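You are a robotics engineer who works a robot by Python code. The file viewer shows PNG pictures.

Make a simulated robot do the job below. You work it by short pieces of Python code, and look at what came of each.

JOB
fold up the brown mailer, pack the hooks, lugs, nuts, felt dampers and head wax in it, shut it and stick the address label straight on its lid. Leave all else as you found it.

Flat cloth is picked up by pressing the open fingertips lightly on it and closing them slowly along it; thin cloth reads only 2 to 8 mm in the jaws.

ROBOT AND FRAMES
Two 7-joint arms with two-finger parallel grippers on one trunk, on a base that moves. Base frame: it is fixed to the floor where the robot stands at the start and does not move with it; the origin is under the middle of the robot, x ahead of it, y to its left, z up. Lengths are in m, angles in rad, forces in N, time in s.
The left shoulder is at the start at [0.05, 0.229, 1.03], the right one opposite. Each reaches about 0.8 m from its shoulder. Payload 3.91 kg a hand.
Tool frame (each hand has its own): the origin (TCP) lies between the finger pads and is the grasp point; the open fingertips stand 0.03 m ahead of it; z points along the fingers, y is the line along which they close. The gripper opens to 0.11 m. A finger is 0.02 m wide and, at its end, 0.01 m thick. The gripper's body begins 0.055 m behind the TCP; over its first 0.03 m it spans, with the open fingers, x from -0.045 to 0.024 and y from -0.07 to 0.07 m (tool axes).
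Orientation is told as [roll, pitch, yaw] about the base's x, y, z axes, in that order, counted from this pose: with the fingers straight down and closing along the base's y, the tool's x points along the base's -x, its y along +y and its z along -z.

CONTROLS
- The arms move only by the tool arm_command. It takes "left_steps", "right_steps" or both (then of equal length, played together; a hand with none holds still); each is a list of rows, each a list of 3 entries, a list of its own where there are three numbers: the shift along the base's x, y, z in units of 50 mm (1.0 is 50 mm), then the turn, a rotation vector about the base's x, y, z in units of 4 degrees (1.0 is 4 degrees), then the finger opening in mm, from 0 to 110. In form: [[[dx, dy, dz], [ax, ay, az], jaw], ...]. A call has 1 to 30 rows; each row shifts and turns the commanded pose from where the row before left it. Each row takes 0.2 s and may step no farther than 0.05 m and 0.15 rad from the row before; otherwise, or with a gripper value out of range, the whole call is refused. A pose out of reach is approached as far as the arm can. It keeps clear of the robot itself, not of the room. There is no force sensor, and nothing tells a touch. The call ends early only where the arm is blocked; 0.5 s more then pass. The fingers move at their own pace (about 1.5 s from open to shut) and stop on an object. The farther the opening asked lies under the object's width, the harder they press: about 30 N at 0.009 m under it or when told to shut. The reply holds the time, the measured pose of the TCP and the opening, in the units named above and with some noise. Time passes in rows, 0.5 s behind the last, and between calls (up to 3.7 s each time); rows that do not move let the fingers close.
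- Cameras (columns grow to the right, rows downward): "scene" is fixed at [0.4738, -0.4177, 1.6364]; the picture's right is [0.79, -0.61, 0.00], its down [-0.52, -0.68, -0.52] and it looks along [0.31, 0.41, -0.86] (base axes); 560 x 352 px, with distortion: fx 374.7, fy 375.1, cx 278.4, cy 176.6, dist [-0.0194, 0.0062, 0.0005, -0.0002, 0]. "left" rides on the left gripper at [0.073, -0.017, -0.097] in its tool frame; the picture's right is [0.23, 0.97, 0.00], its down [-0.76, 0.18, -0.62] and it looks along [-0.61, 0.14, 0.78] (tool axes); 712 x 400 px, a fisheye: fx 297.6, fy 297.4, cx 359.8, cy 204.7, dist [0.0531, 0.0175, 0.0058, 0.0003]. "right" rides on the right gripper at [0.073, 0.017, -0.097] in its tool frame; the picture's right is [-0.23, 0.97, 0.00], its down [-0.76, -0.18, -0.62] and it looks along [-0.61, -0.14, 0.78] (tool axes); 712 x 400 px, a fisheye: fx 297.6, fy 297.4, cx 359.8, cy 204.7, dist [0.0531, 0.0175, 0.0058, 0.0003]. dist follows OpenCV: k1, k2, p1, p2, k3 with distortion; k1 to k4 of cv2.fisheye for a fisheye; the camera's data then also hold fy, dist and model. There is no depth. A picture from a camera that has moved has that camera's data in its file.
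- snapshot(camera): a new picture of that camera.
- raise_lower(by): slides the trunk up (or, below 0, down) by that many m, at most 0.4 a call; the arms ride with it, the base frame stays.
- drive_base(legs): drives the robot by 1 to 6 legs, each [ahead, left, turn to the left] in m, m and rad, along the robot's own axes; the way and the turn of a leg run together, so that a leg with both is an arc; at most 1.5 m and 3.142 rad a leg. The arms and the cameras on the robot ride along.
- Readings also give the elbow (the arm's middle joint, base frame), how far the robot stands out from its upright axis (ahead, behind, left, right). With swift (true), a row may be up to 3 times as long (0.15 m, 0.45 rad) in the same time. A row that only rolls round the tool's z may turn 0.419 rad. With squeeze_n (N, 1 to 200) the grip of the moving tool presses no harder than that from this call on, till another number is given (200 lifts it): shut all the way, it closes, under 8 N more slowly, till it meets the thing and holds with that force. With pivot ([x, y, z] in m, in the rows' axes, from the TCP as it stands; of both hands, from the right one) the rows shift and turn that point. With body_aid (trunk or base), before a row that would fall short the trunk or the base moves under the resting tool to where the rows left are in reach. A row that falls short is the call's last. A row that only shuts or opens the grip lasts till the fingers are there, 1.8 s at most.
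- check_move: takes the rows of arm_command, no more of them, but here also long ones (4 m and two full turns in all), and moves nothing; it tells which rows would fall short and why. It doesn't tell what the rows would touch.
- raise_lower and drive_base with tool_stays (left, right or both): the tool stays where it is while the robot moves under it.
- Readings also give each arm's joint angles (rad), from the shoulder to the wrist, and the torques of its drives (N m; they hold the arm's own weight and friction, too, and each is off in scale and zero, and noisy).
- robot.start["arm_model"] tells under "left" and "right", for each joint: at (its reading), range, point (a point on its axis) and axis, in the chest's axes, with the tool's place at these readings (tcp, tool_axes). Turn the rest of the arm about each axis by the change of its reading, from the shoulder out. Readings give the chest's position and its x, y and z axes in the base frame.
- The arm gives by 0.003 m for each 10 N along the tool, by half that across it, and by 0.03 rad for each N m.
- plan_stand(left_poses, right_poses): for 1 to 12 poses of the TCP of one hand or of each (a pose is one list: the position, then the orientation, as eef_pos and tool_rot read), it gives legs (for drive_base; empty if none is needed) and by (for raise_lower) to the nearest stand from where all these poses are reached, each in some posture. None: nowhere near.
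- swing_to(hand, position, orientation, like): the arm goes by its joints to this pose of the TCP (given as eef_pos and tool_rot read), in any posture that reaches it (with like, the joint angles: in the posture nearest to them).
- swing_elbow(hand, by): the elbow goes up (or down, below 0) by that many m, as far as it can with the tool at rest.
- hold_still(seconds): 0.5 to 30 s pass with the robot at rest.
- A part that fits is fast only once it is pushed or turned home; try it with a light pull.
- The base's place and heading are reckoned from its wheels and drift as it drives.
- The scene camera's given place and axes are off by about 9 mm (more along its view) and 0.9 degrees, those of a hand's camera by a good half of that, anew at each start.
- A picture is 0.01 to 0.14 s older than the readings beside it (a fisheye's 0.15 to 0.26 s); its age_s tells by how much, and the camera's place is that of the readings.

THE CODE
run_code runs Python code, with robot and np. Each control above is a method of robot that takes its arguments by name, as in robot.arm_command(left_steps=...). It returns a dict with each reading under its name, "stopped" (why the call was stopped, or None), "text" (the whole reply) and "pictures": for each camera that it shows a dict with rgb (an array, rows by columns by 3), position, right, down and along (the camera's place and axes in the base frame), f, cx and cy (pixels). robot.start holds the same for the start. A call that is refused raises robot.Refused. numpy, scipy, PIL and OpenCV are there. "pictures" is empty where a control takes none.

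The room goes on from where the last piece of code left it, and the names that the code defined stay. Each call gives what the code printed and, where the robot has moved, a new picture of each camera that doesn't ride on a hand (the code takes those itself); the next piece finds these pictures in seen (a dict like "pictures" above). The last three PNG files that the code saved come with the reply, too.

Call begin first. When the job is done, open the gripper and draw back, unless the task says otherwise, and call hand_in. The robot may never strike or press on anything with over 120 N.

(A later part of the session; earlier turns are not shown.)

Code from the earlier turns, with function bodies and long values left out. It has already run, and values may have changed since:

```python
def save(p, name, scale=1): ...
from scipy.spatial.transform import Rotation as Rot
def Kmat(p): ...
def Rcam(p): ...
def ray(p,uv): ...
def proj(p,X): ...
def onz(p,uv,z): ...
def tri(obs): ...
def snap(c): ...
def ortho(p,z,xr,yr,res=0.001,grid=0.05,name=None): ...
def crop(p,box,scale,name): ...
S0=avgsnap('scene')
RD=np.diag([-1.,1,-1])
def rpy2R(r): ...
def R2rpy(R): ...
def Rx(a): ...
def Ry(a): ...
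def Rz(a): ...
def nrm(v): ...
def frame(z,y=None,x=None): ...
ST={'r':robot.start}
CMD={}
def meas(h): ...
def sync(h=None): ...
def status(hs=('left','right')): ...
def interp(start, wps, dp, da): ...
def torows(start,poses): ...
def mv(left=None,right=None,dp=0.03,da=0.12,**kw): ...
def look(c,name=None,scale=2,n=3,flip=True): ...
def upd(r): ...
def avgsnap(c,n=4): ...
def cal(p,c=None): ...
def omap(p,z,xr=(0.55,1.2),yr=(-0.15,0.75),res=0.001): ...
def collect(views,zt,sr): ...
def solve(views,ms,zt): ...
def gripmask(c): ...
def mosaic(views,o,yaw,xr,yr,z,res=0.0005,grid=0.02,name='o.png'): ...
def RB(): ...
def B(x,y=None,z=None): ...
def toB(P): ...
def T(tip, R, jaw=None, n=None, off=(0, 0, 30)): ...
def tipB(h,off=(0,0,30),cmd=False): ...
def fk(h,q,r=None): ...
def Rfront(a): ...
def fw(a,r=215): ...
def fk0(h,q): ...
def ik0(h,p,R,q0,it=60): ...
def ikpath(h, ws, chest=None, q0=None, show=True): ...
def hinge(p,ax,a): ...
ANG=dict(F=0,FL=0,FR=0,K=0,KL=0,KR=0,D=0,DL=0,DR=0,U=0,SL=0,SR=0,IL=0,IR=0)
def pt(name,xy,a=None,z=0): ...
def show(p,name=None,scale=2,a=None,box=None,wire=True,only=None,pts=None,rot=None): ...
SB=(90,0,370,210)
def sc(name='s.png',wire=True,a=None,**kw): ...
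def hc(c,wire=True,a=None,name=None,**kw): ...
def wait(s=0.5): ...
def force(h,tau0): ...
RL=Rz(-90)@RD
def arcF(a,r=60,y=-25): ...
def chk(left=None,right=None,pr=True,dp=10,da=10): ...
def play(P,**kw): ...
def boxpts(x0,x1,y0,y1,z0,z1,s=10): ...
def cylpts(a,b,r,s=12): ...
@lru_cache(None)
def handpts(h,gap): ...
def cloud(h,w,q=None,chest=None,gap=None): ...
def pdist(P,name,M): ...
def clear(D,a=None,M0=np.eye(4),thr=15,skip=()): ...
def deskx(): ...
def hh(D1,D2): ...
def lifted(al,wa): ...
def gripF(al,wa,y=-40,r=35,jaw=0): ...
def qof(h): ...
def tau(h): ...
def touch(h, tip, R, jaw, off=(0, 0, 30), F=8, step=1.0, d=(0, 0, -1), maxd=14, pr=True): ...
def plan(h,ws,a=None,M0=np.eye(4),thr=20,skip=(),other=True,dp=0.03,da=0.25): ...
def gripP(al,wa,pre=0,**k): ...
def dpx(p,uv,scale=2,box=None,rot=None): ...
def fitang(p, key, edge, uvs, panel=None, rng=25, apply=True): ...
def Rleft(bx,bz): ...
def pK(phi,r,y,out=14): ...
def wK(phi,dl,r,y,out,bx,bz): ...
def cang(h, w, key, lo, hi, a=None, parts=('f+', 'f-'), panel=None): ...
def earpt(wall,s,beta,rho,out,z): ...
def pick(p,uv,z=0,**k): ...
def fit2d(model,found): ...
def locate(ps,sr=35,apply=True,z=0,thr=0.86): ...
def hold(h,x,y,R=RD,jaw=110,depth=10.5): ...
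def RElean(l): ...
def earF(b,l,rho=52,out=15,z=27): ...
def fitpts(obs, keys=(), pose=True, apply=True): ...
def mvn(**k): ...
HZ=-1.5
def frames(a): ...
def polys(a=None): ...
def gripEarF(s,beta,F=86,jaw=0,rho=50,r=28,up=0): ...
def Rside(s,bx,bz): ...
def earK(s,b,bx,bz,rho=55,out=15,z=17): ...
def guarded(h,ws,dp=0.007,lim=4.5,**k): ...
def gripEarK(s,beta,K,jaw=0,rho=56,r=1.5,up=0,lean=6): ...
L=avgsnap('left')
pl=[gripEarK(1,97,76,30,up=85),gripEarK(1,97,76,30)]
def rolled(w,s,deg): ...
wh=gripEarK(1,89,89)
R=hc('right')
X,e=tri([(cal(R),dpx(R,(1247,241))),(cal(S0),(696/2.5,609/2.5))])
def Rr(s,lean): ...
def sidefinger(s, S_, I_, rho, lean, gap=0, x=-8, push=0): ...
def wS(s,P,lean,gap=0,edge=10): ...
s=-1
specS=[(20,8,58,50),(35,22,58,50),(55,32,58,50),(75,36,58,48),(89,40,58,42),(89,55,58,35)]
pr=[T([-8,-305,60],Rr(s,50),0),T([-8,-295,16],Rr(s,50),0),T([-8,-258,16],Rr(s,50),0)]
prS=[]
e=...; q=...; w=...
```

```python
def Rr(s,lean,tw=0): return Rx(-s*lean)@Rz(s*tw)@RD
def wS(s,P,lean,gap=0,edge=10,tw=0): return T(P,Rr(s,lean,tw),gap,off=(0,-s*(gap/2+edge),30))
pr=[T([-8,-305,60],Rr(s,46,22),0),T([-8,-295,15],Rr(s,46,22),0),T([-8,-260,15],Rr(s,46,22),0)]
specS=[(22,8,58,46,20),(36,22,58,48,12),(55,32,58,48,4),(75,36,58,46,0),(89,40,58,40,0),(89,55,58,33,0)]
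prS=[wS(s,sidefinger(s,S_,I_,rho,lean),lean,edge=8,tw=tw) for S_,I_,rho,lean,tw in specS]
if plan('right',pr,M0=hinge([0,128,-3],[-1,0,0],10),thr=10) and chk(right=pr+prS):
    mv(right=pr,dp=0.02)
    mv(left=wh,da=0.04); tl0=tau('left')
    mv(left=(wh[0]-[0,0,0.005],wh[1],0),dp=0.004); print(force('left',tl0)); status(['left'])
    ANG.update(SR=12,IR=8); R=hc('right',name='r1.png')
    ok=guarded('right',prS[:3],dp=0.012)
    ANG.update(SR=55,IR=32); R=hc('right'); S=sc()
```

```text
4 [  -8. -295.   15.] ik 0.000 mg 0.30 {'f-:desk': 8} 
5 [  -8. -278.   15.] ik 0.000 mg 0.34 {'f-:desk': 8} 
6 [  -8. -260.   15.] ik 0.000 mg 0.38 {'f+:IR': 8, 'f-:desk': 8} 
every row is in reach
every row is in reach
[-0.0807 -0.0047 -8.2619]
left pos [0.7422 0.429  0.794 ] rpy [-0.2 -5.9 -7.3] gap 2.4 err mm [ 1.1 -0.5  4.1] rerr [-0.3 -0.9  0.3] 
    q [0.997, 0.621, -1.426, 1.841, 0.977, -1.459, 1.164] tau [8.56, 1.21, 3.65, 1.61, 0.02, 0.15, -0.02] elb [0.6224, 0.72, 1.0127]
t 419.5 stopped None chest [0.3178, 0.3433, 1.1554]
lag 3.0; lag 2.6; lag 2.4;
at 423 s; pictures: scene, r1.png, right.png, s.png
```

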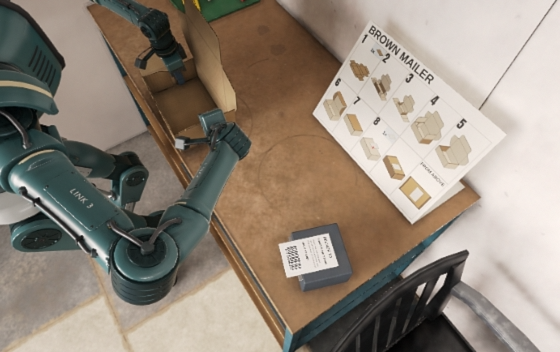

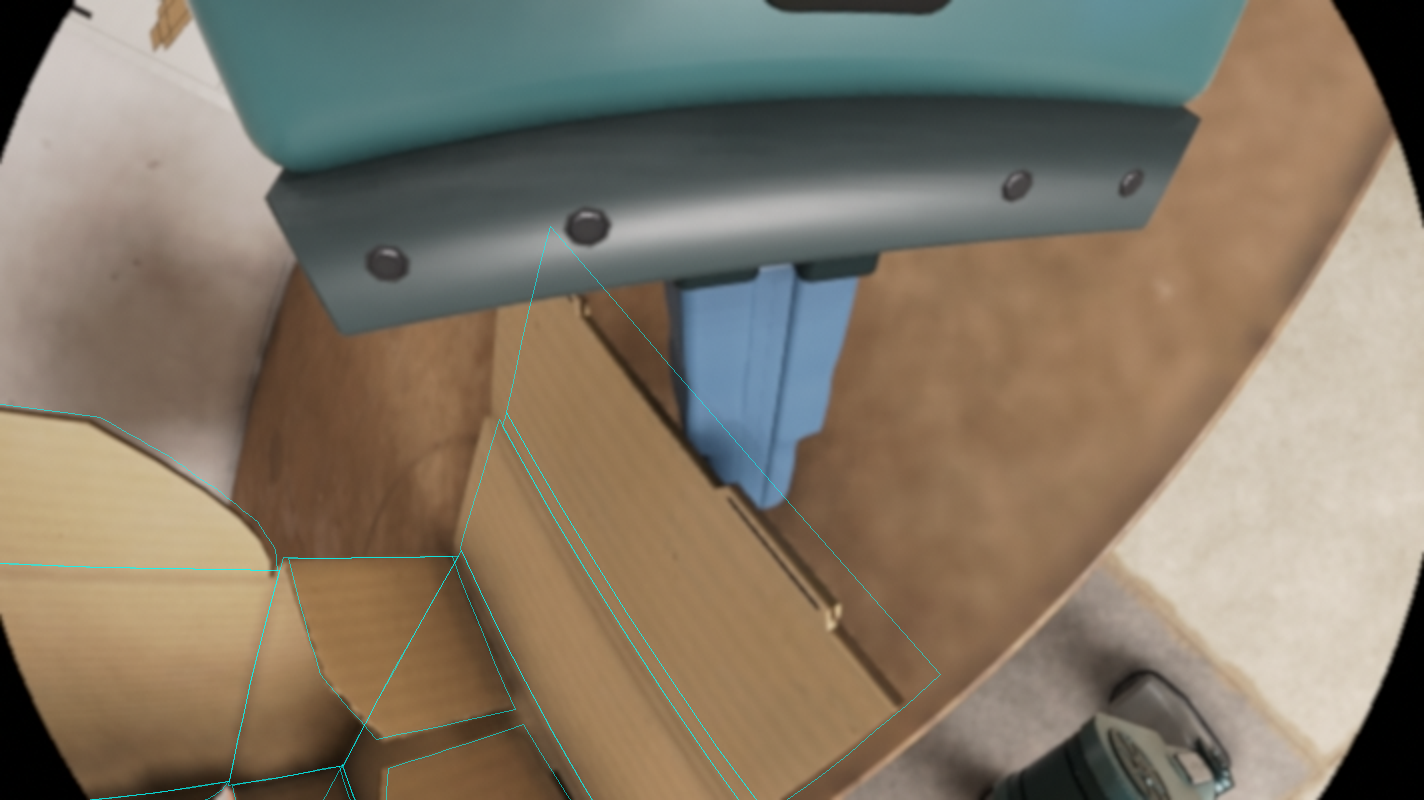

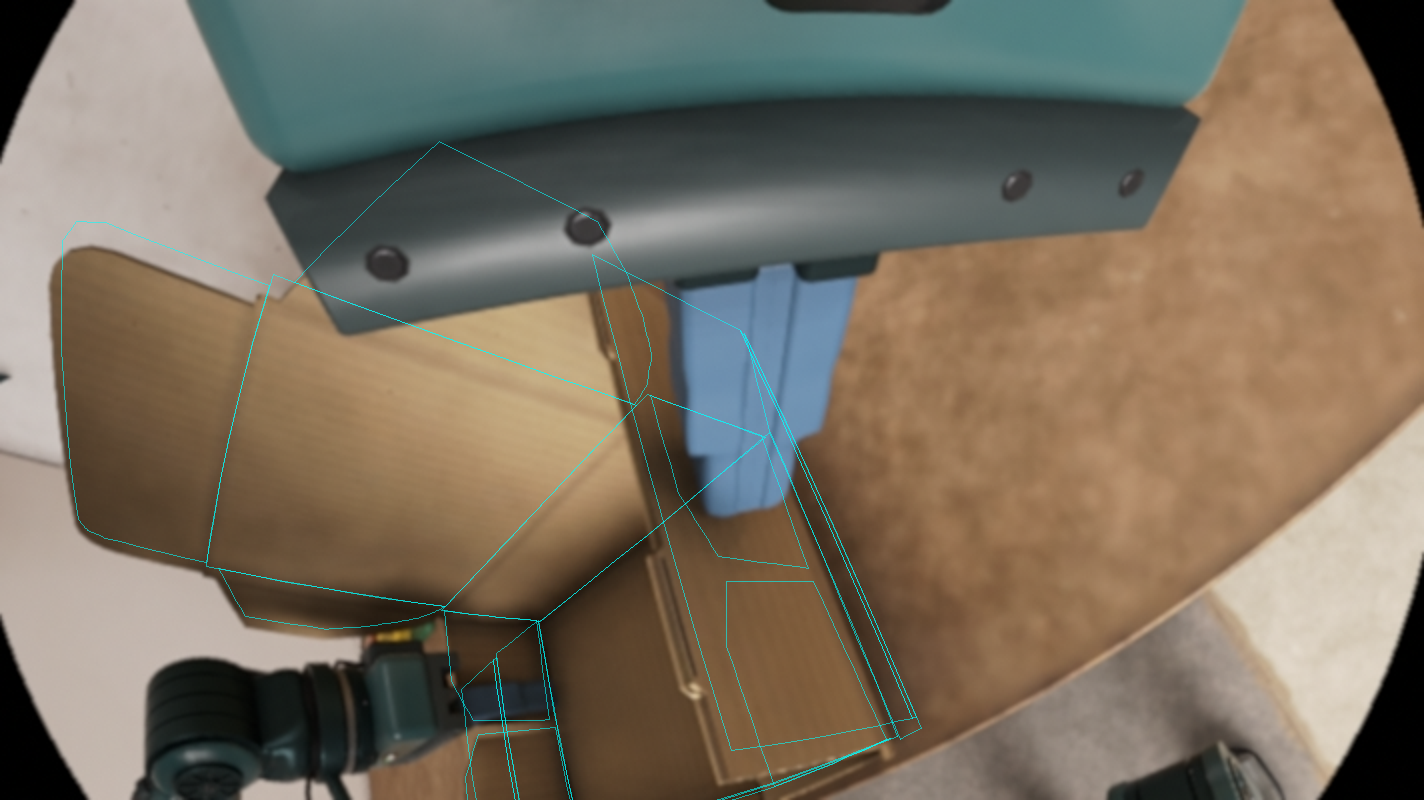

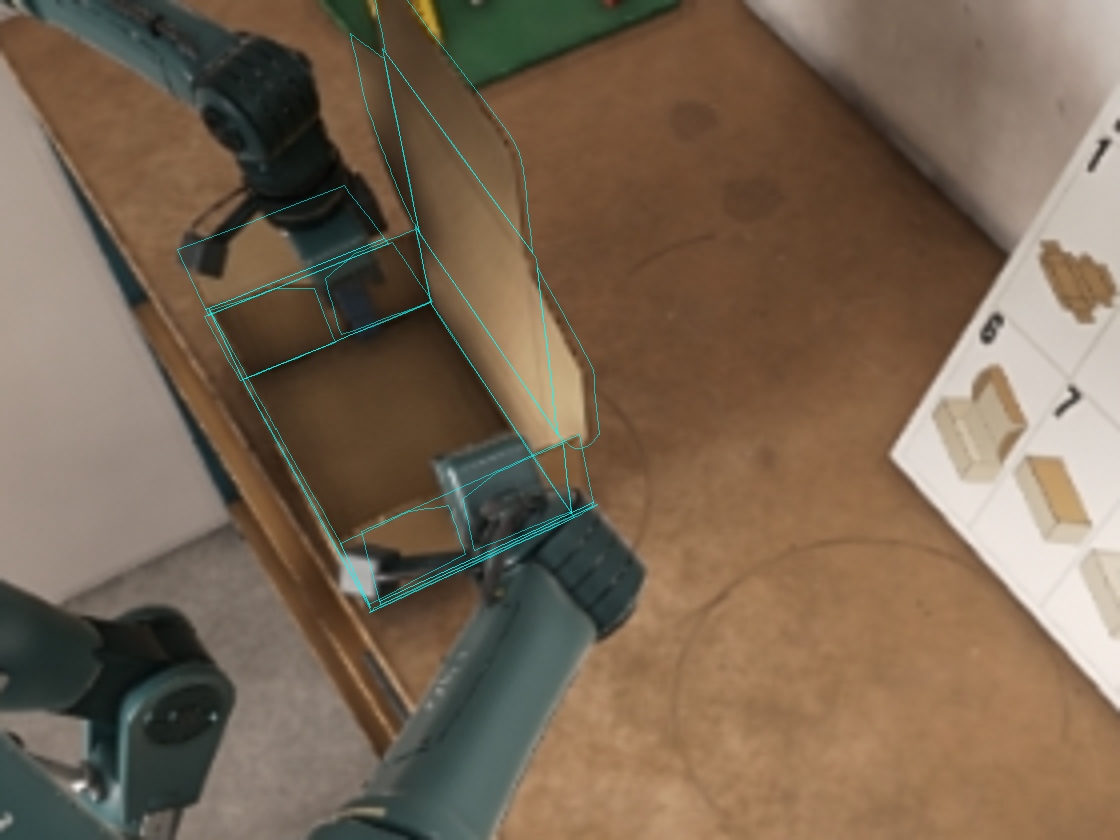

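```python
L=avgsnap('left')
fitpts([(R,'D',(311.5,-113),(257,297)),(R,'IR',(-73,-284.5),(722,785)),(R,'SR',(-80.5,-202),(887,758)),(R,'DL',(281,181.5),(245,626)),(S,'F',(-156,-120.7),(340,543)),(S,'DR',(281,-181.5),(586,371)),(S,'SL',(-80.5,202),(206,312)),(S,'IL',(-73,284.5),(184,247))],['K','SR','IR'])
show(R,'right.png'); show(L,'left.png'); show(S,'s.png',4,box=SB)
```

```text
pose [-2.4  1.3 -1. ] {'K': 89.8, 'SR': 61.9, 'IR': 17.3} px [3.2 1.  1.2 1.1 1.8 3.3 0.6 1.1]
at 423 s; pictures: right.png, left.png, s.png
```

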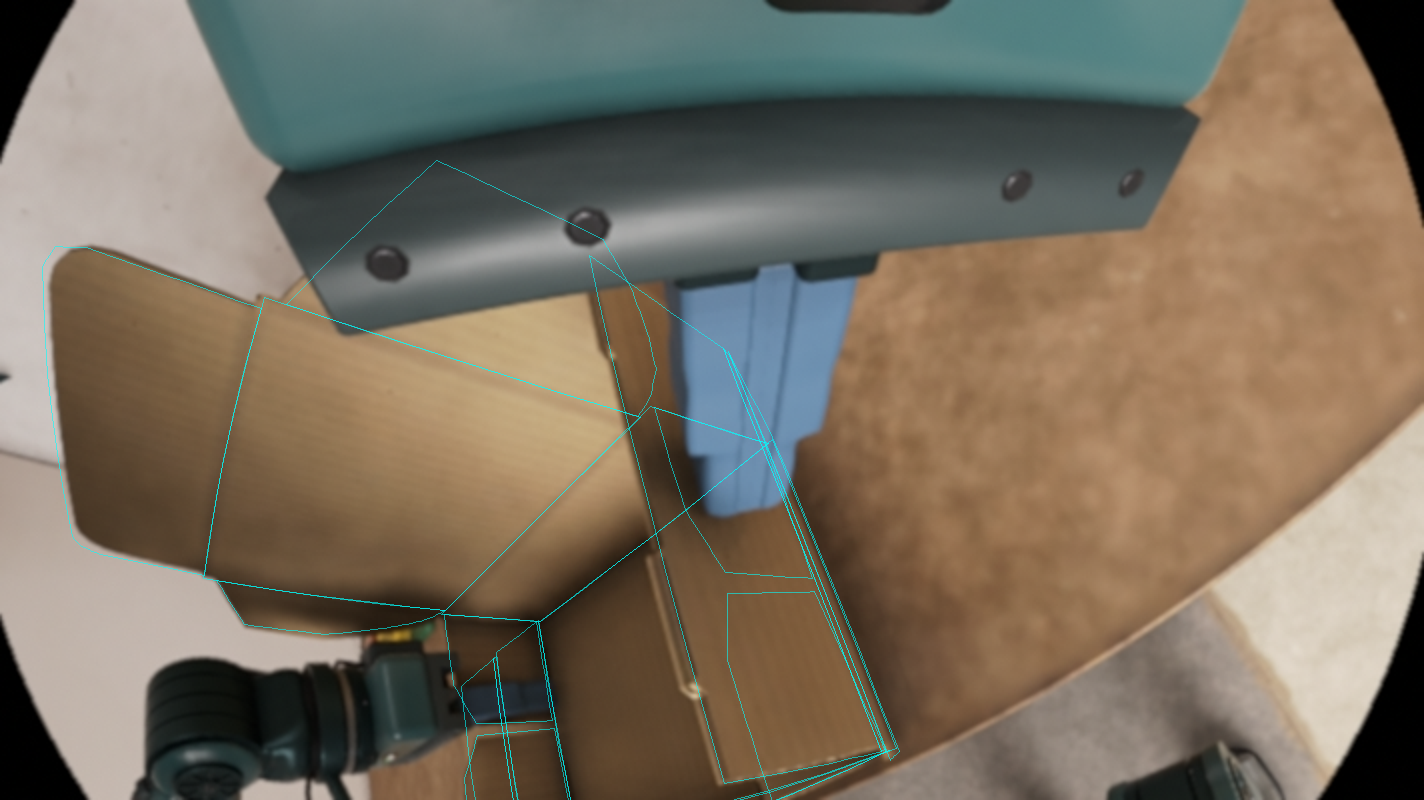

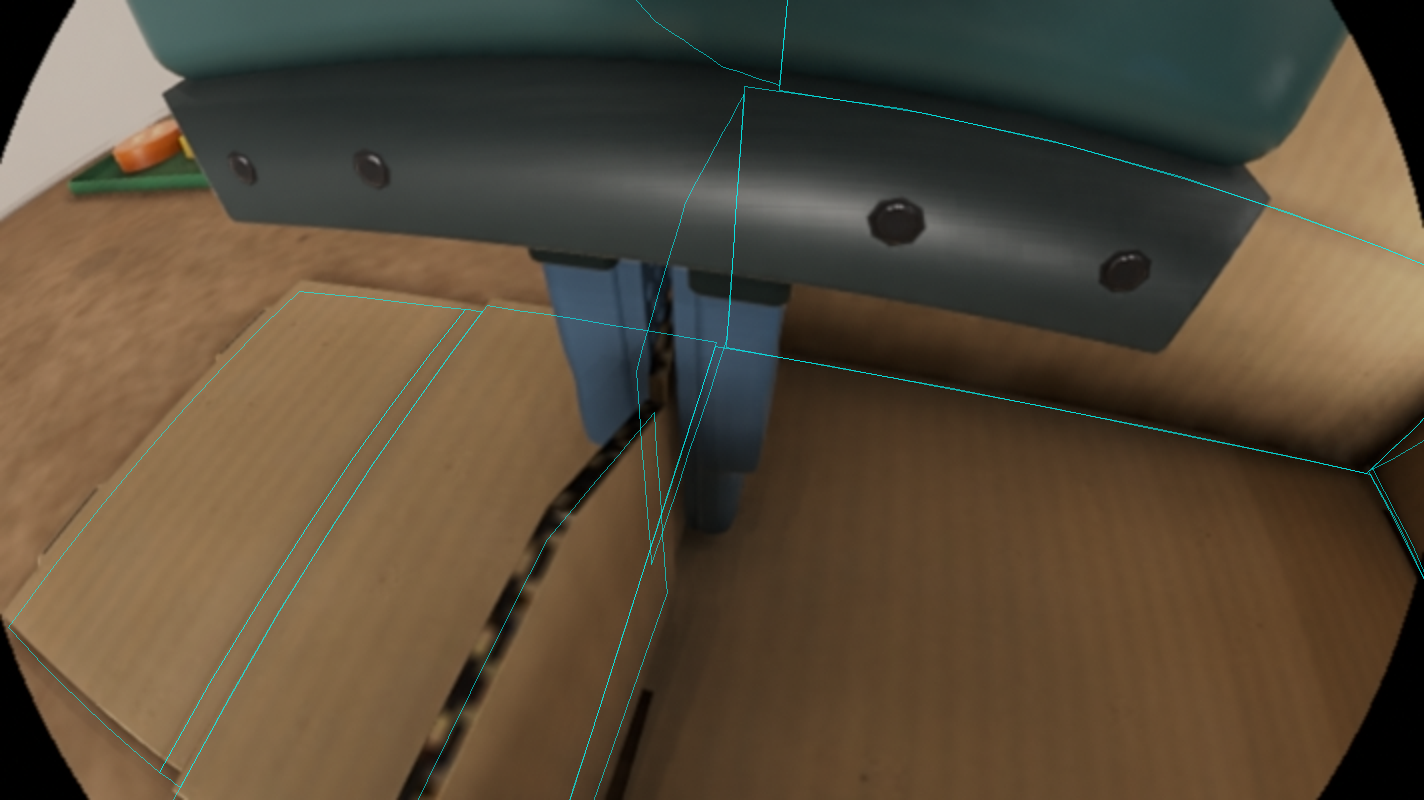

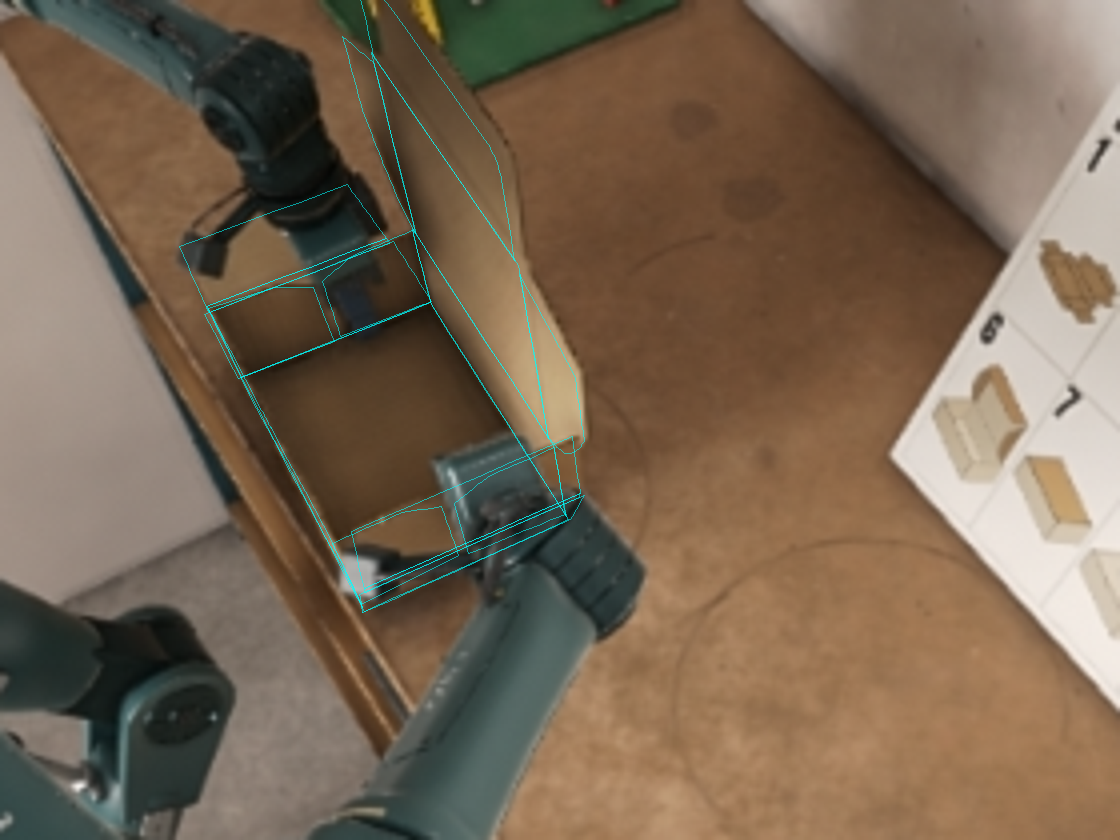

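```python
mv(left=(CMD['left'][0]-[0,0,0.002],None,0))
ANG.update(F=89)
specS=[(72,18,58,47,0),(81,19,58,45,0),(89,20,58,42,0),(89,35,58,38,0)]
prS=[wS(s,sidefinger(s,S_,I_,rho,lean,x=0),lean,edge=8,tw=tw) for S_,I_,rho,lean,tw in specS]
ok=guarded('right',prS,dp=0.01)
ANG.update(SR=89,IR=35); R=hc('right'); S=sc(); L=hc('left')
```

```text
lag 3.1; lag 2.9; lag 3.4; lag 1.9;
at 427 s; pictures: scene, right.png, s.png, left.png
```

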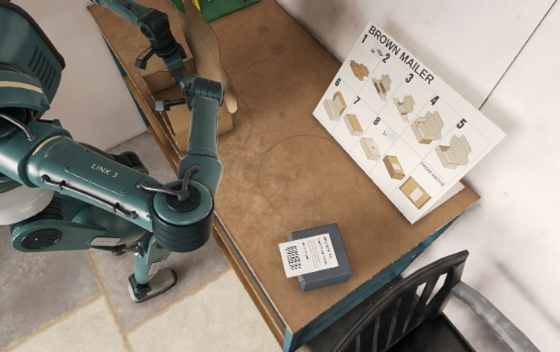

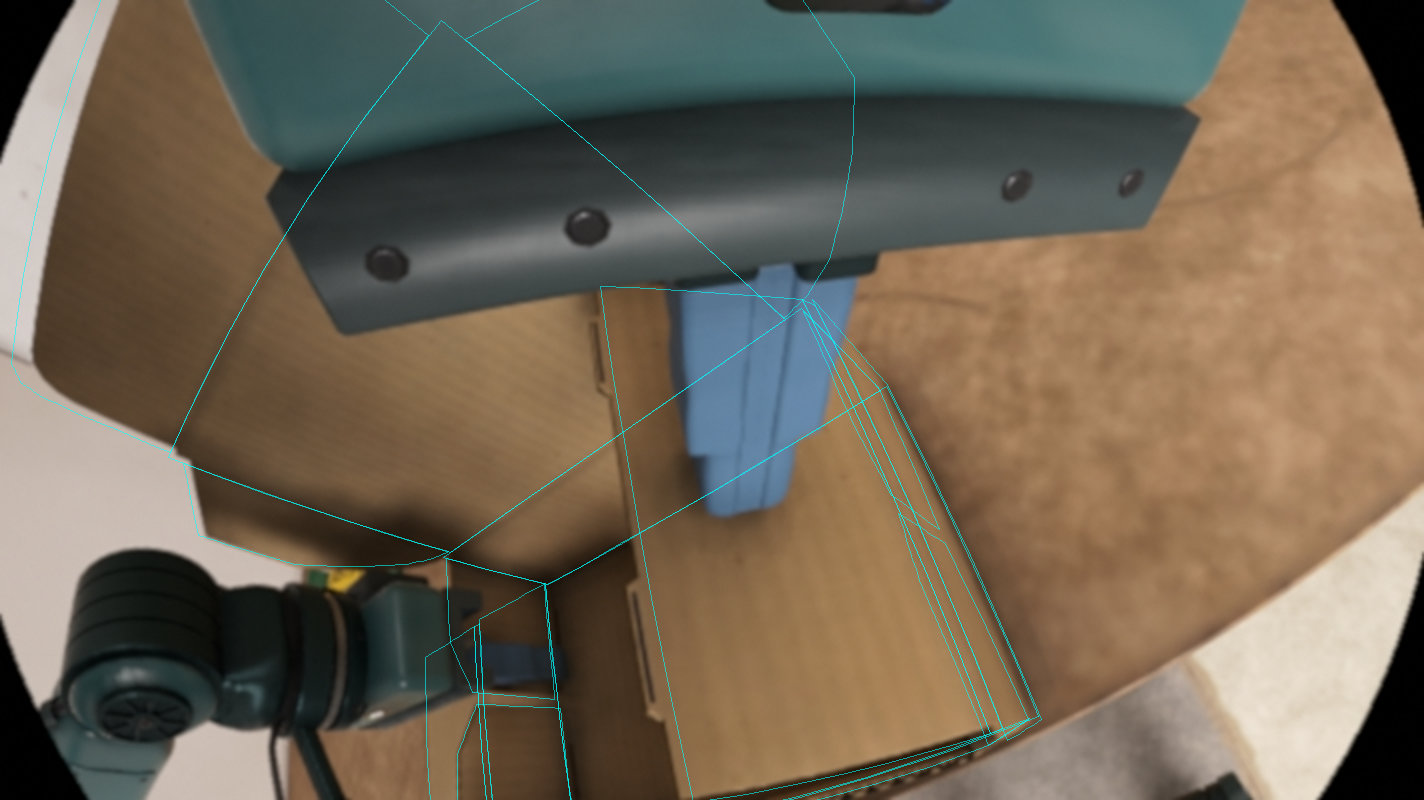

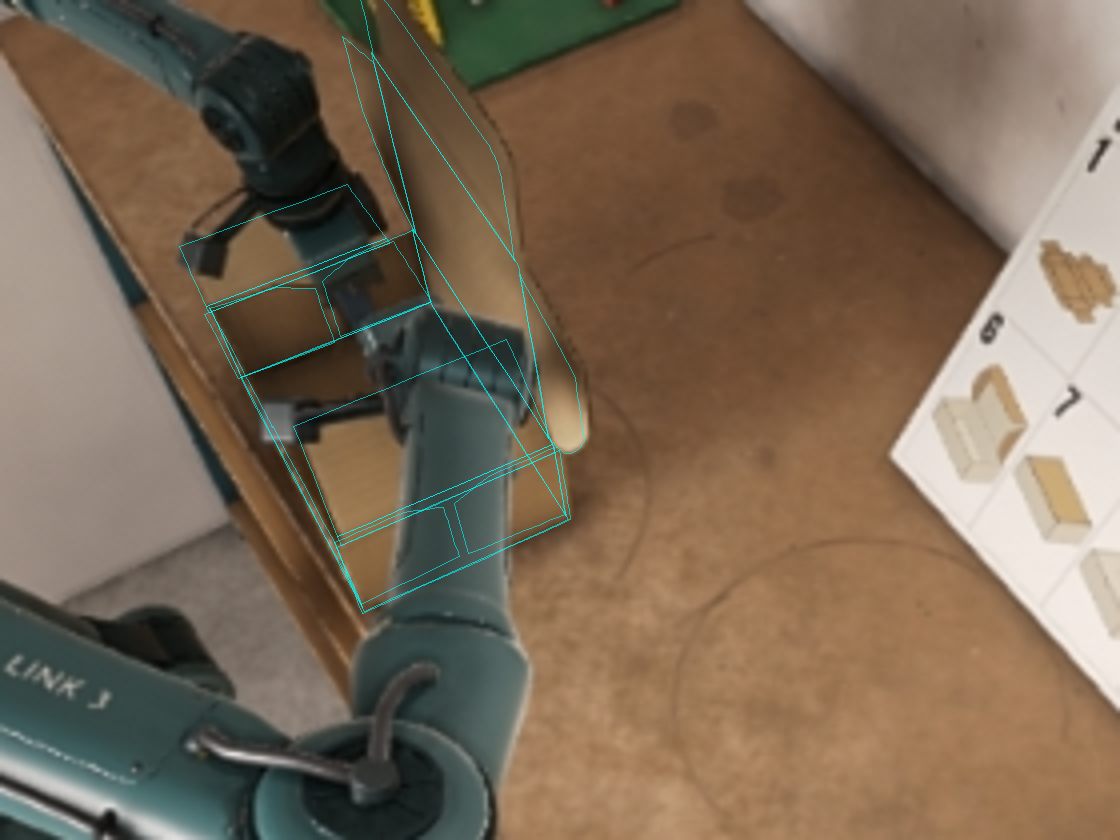

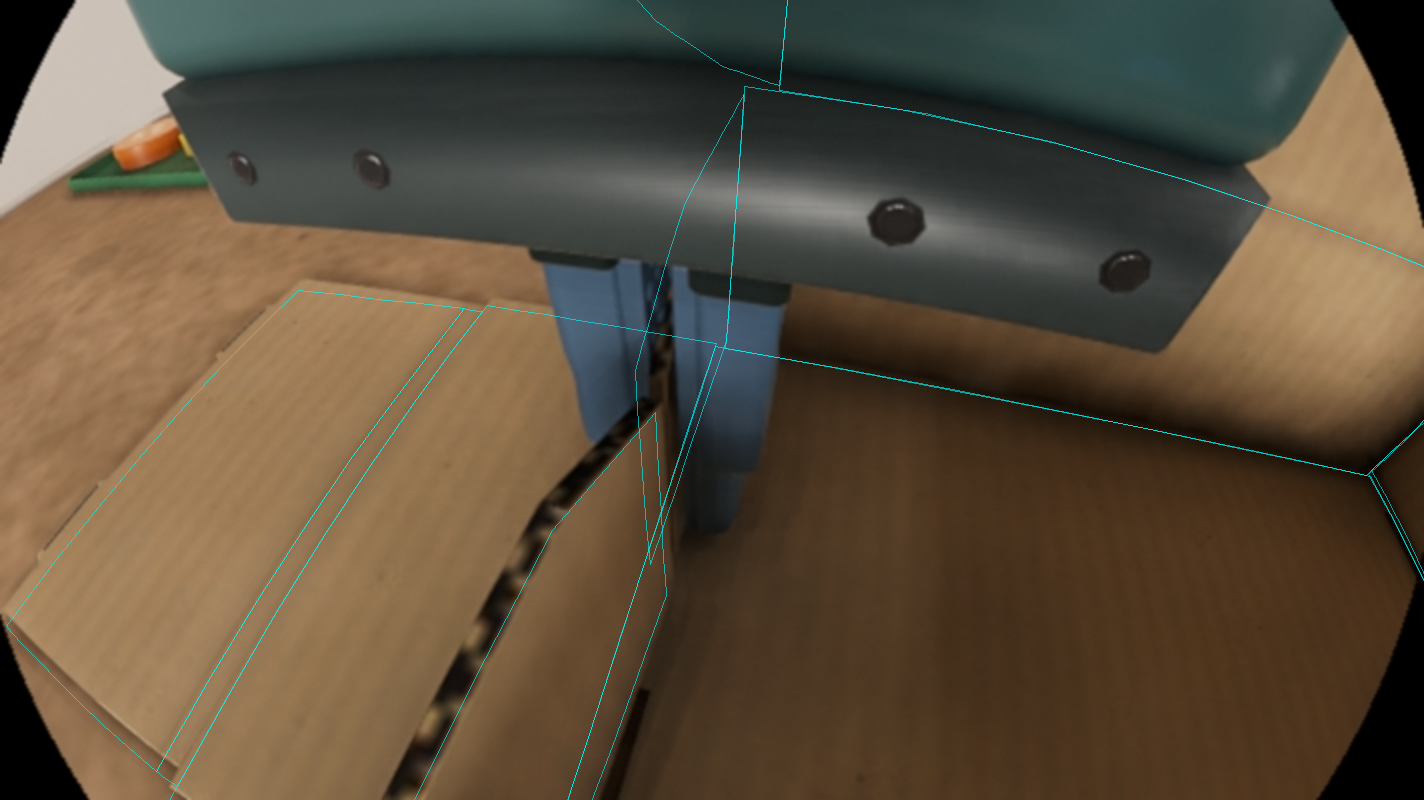

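```python
def wO(s,gap,lean,z,yo=127.5,x=0):
    # outer finger's inner face at |y|=yo; the inner fingertip at height z
    zo=z-gap*np.sin(np.radians(lean))
    return T([x,s*yo,zo],Rr(s,lean),gap,off=(0,s*gap/2,30))
G=66
w1=wS(s,sidefinger(s,89,35,58,0,x=0),24,G,edge=8)
mv(right=(w1[0],w1[1],0),dp=0.012); mv(right=w1); wait(0.3)
prS=[wS(s,sidefinger(s,89,50,58,0,x=0),24,G,edge=7),wS(s,sidefinger(s,89,65,58,0,x=0),23,G,edge=5),wO(s,G,20,92,128.5),wO(s,G,15,78)]
for w in prS: print(toB(w[0]+w[1]@np.array([0,s*G/2,30])/1e3).round(),toB(w[0]+w[1]@np.array([0,-s*G/2,30])/1e3).round())
ok=guarded('right',prS,dp=0.008)
ANG.update(SR=89,IR=90); R=hc('right'); S=sc()
```

```text
Traceback (most recent call last):
  File "code67", line 8, in <module>
    mv(right=(w1[0],w1[1],0),dp=0.012); mv(right=w1); wait(0.3)
                                                      ~~~~^^^^^
  File "code17", line 48, in wait
    def wait(s=0.5): ST['r']=robot.hold_still(seconds=s)
                             ~~~~~~~~~~~~~~~~^^^^^^^^^^^
Refused: 0.3 is not a number from 0.5 to 30
at 430 s; pictures: scene
```

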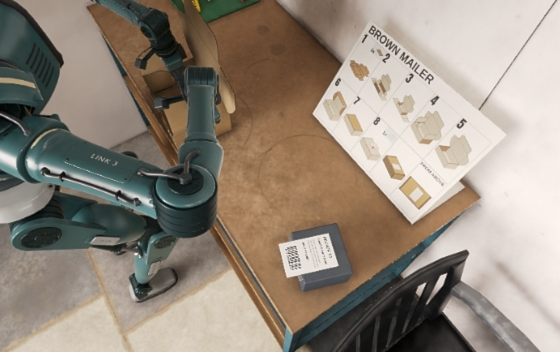

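```python
prS=[wS(s,sidefinger(s,89,50,58,0,x=0),24,G,edge=7),wS(s,sidefinger(s,89,65,58,0,x=0),23,G,edge=5),wO(s,G,20,92,128.5),wO(s,G,15,78)]
for w in prS: print(toB(w[0]+w[1]@np.array([0,s*G/2,30])/1e3).round(),toB(w[0]+w[1]@np.array([0,-s*G/2,30])/1e3).round())
R=hc('right',name='r1.png')
ok=guarded('right',prS,dp=0.008)
ANG.update(SR=89,IR=90); R=hc('right'); S=sc()
```

```text
[   0. -147.   92.] [  0. -87. 119.]
[  -0. -136.   81.] [ -0. -75. 107.]
[  -0. -128.   69.] [  0. -66.  92.]
[   0. -128.   61.] [ -0. -64.  78.]
lag 2.4; lag 2.0; lag 2.3; lag 1.7;
at 433 s; pictures: scene, r1.png, right.png, s.png
```

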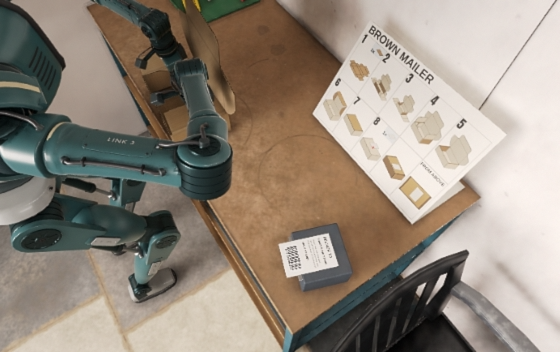

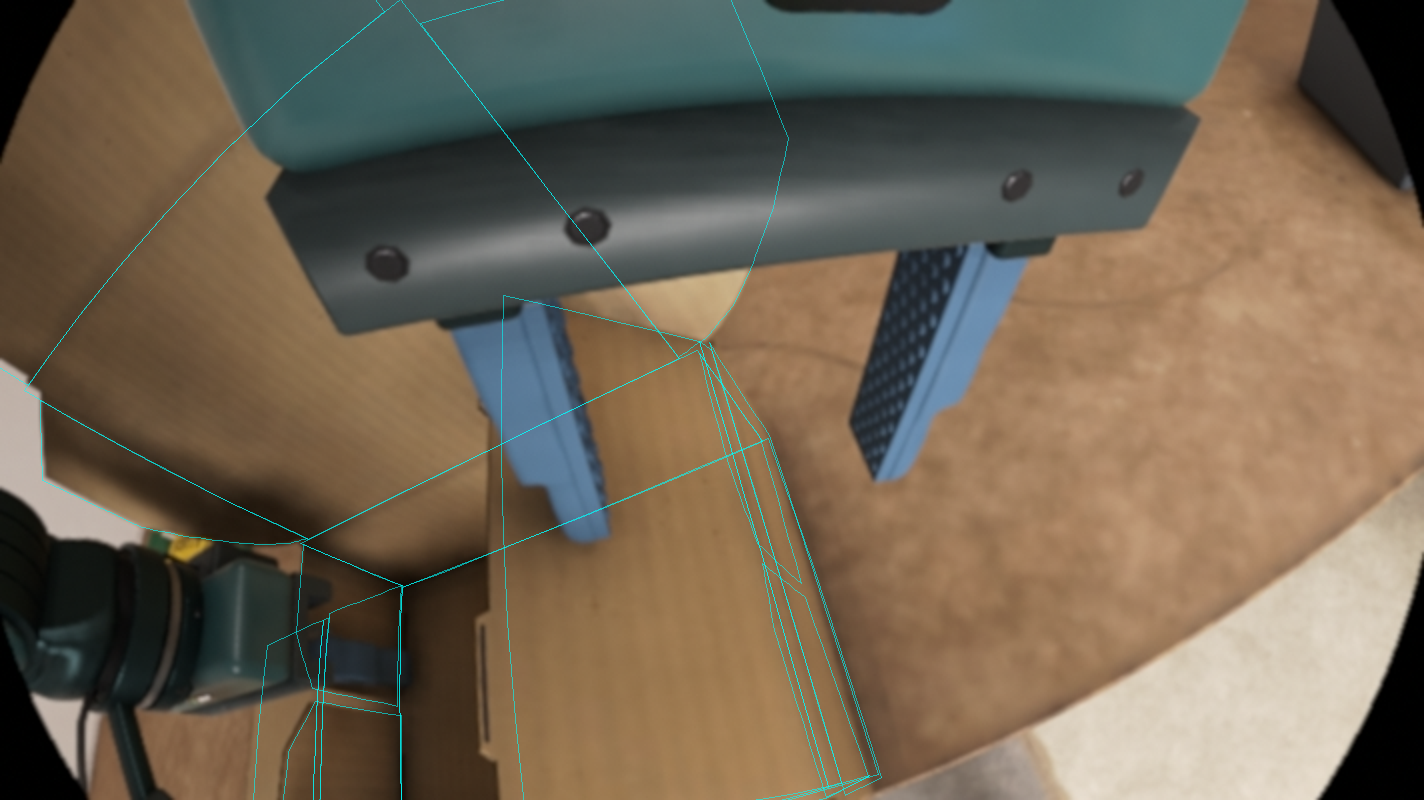

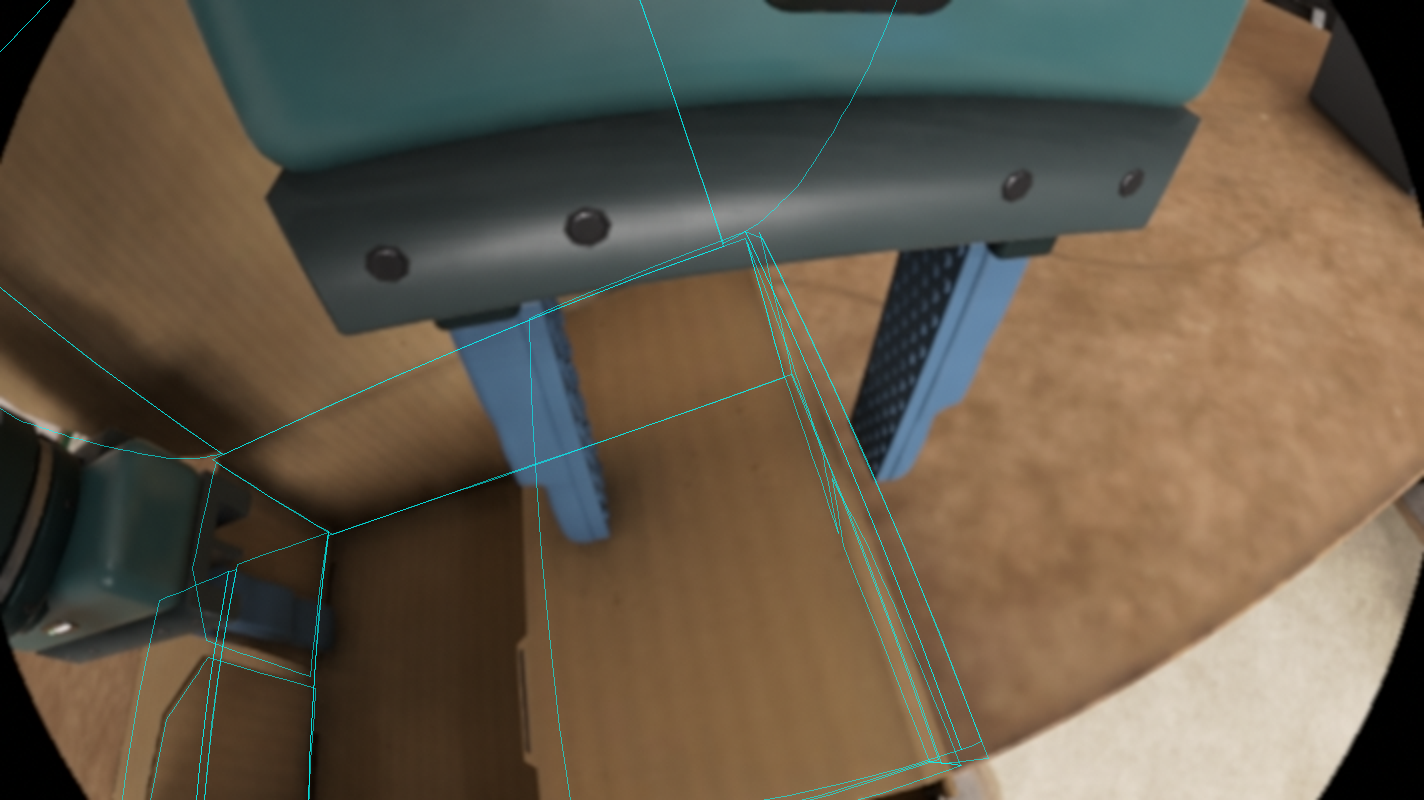

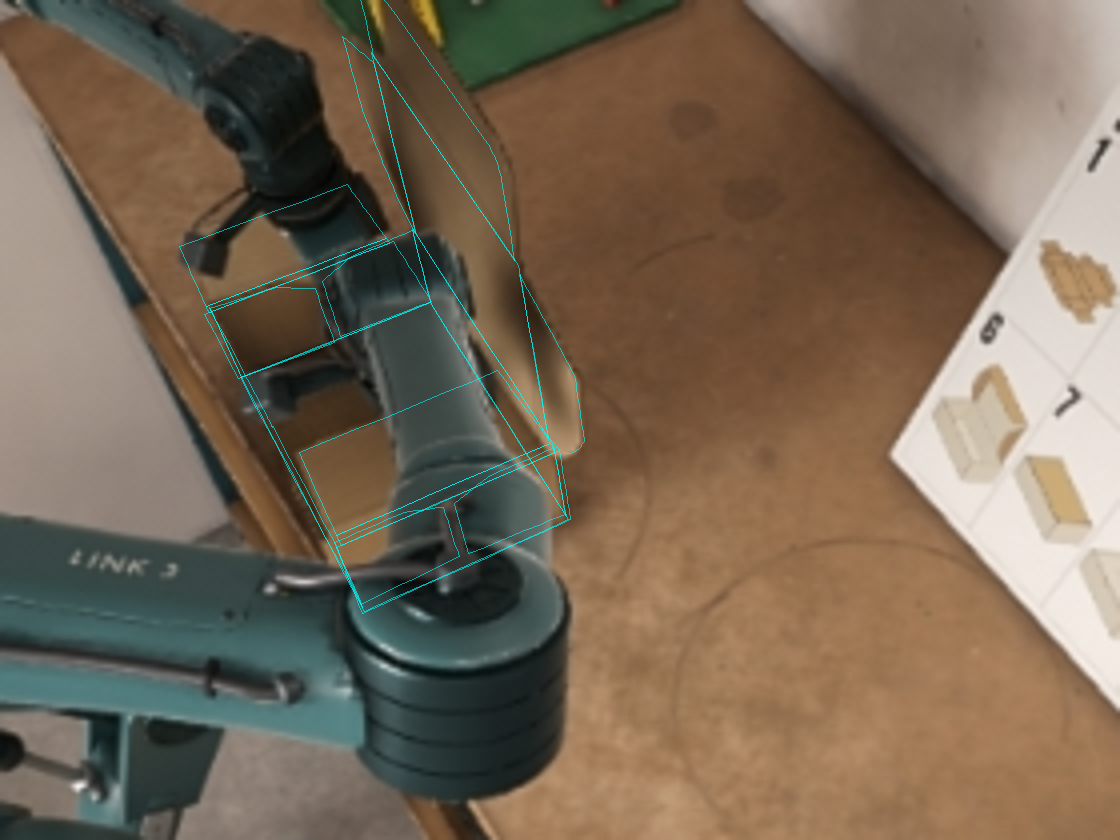

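```python
ok=guarded('right',[wO(s,G,12,71),wO(s,G,9,63),wO(s,G,6,53),wO(s,G,3,42)],dp=0.006,lim=4)
ANG.update(SR=89,IR=125); R=hc('right'); S=sc(); status()
```

```text
lag 1.3; lag 2.6; lag 1.8; lag 4.1; STOP at 3
left pos [0.7424 0.4297 0.7958] rpy [ 0.1 -5.6 -7.3] gap 2.4 err mm [1.3 0.2 7.9] rerr [-0.  -0.6  0.2] 
    q [1.005, 0.618, -1.429, 1.836, 0.99, -1.464, 1.162] tau [7.32, 0.39, 2.51, 0.89, 0.3, 0.08, -0.1] elb [0.6203, 0.7138, 1.0142]
right pos [0.6927 0.2203 0.8317] rpy [ 3.3 -0.5 -7.3] gap 65.6 err mm [ 0.1  3.2 -2.5] rerr [ 0.2 -0.5  0.3] 
    q [1.477, 0.574, -1.894, 1.939, -1.787, 1.197, -1.682] tau [7.1, 0.23, 5.7, 0.53, 0.01, 0.12, 0.15] elb [0.6047, -0.0596, 1.1192]
t 436.2 stopped None chest [0.3171, 0.3434, 1.1514]
at 436 s; pictures: scene, right.png, s.png
```

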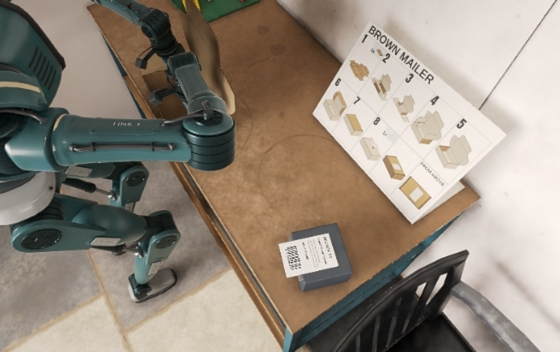

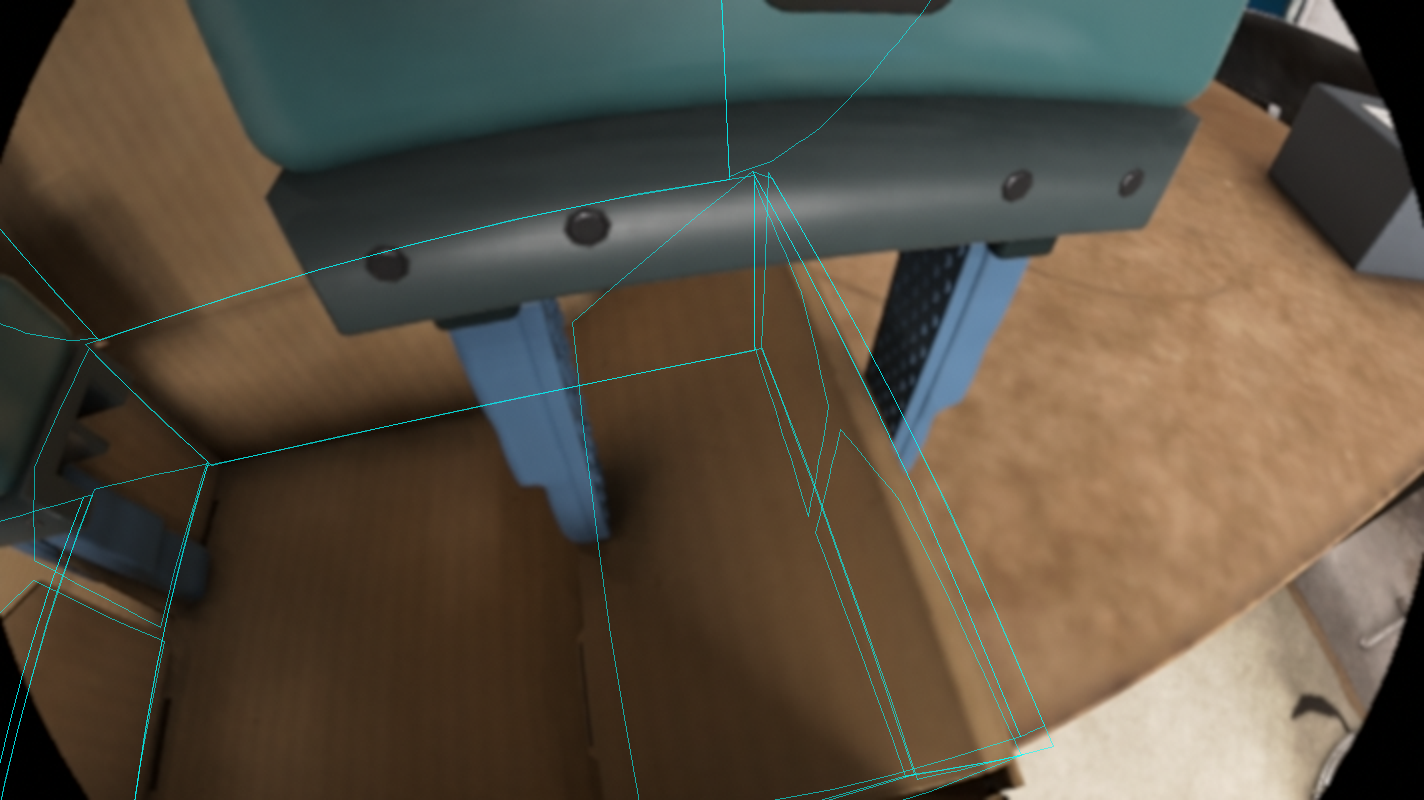

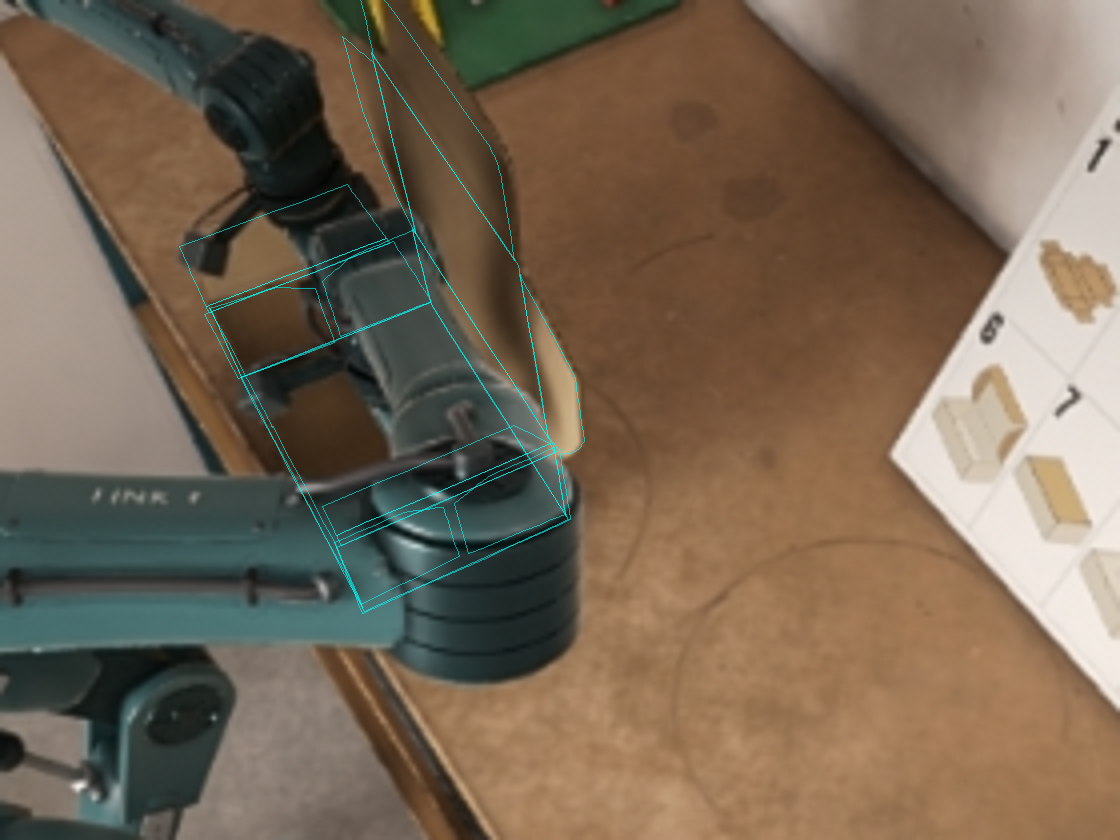

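```python
def closeS(h,s,steps,yo):
    for g,z in steps:
        w=wO(s,g,0,z,yo); mv(**{h:(w[0],w[1],None)},dp=0.006); mv(**{h:w},squeeze_n=25)
        print(g,'gap %.1f'%(ST['r'][h+'_finger_gap']*1e3),((meas(h)[0]-CMD[h][0])@RB()*1e3).round(1),end='; ')
closeS('right',s,[(60,38),(53,34),(46,30),(39,27),(32,24)],128.5)
ANG.update(SR=90,IR=158); R=hc('right',name='r1.png',wire=False)
closeS('right',s,[(26,22),(20,20)],128)
ANG.update(SR=90,IR=170); R=hc('right',wire=False)
```

```text
60 gap 60.2 [-0.8  1.8 -0.5]; 53 gap 53.3 [ 0.2  2.1 -1.3]; 46 gap 46.5 [ 0.1  2.5 -2.4]; 39 gap 39.9 [ 0.7  1.9 -1.5]; 32 gap 32.0 [-0.9  1.7 -1.5]; 26 gap 26.2 [ 0.   0.7 -2.3]; 20 gap 20.2 [ 0.5  2.  -0.9];
at 445 s; pictures: scene, r1.png, right.png
```

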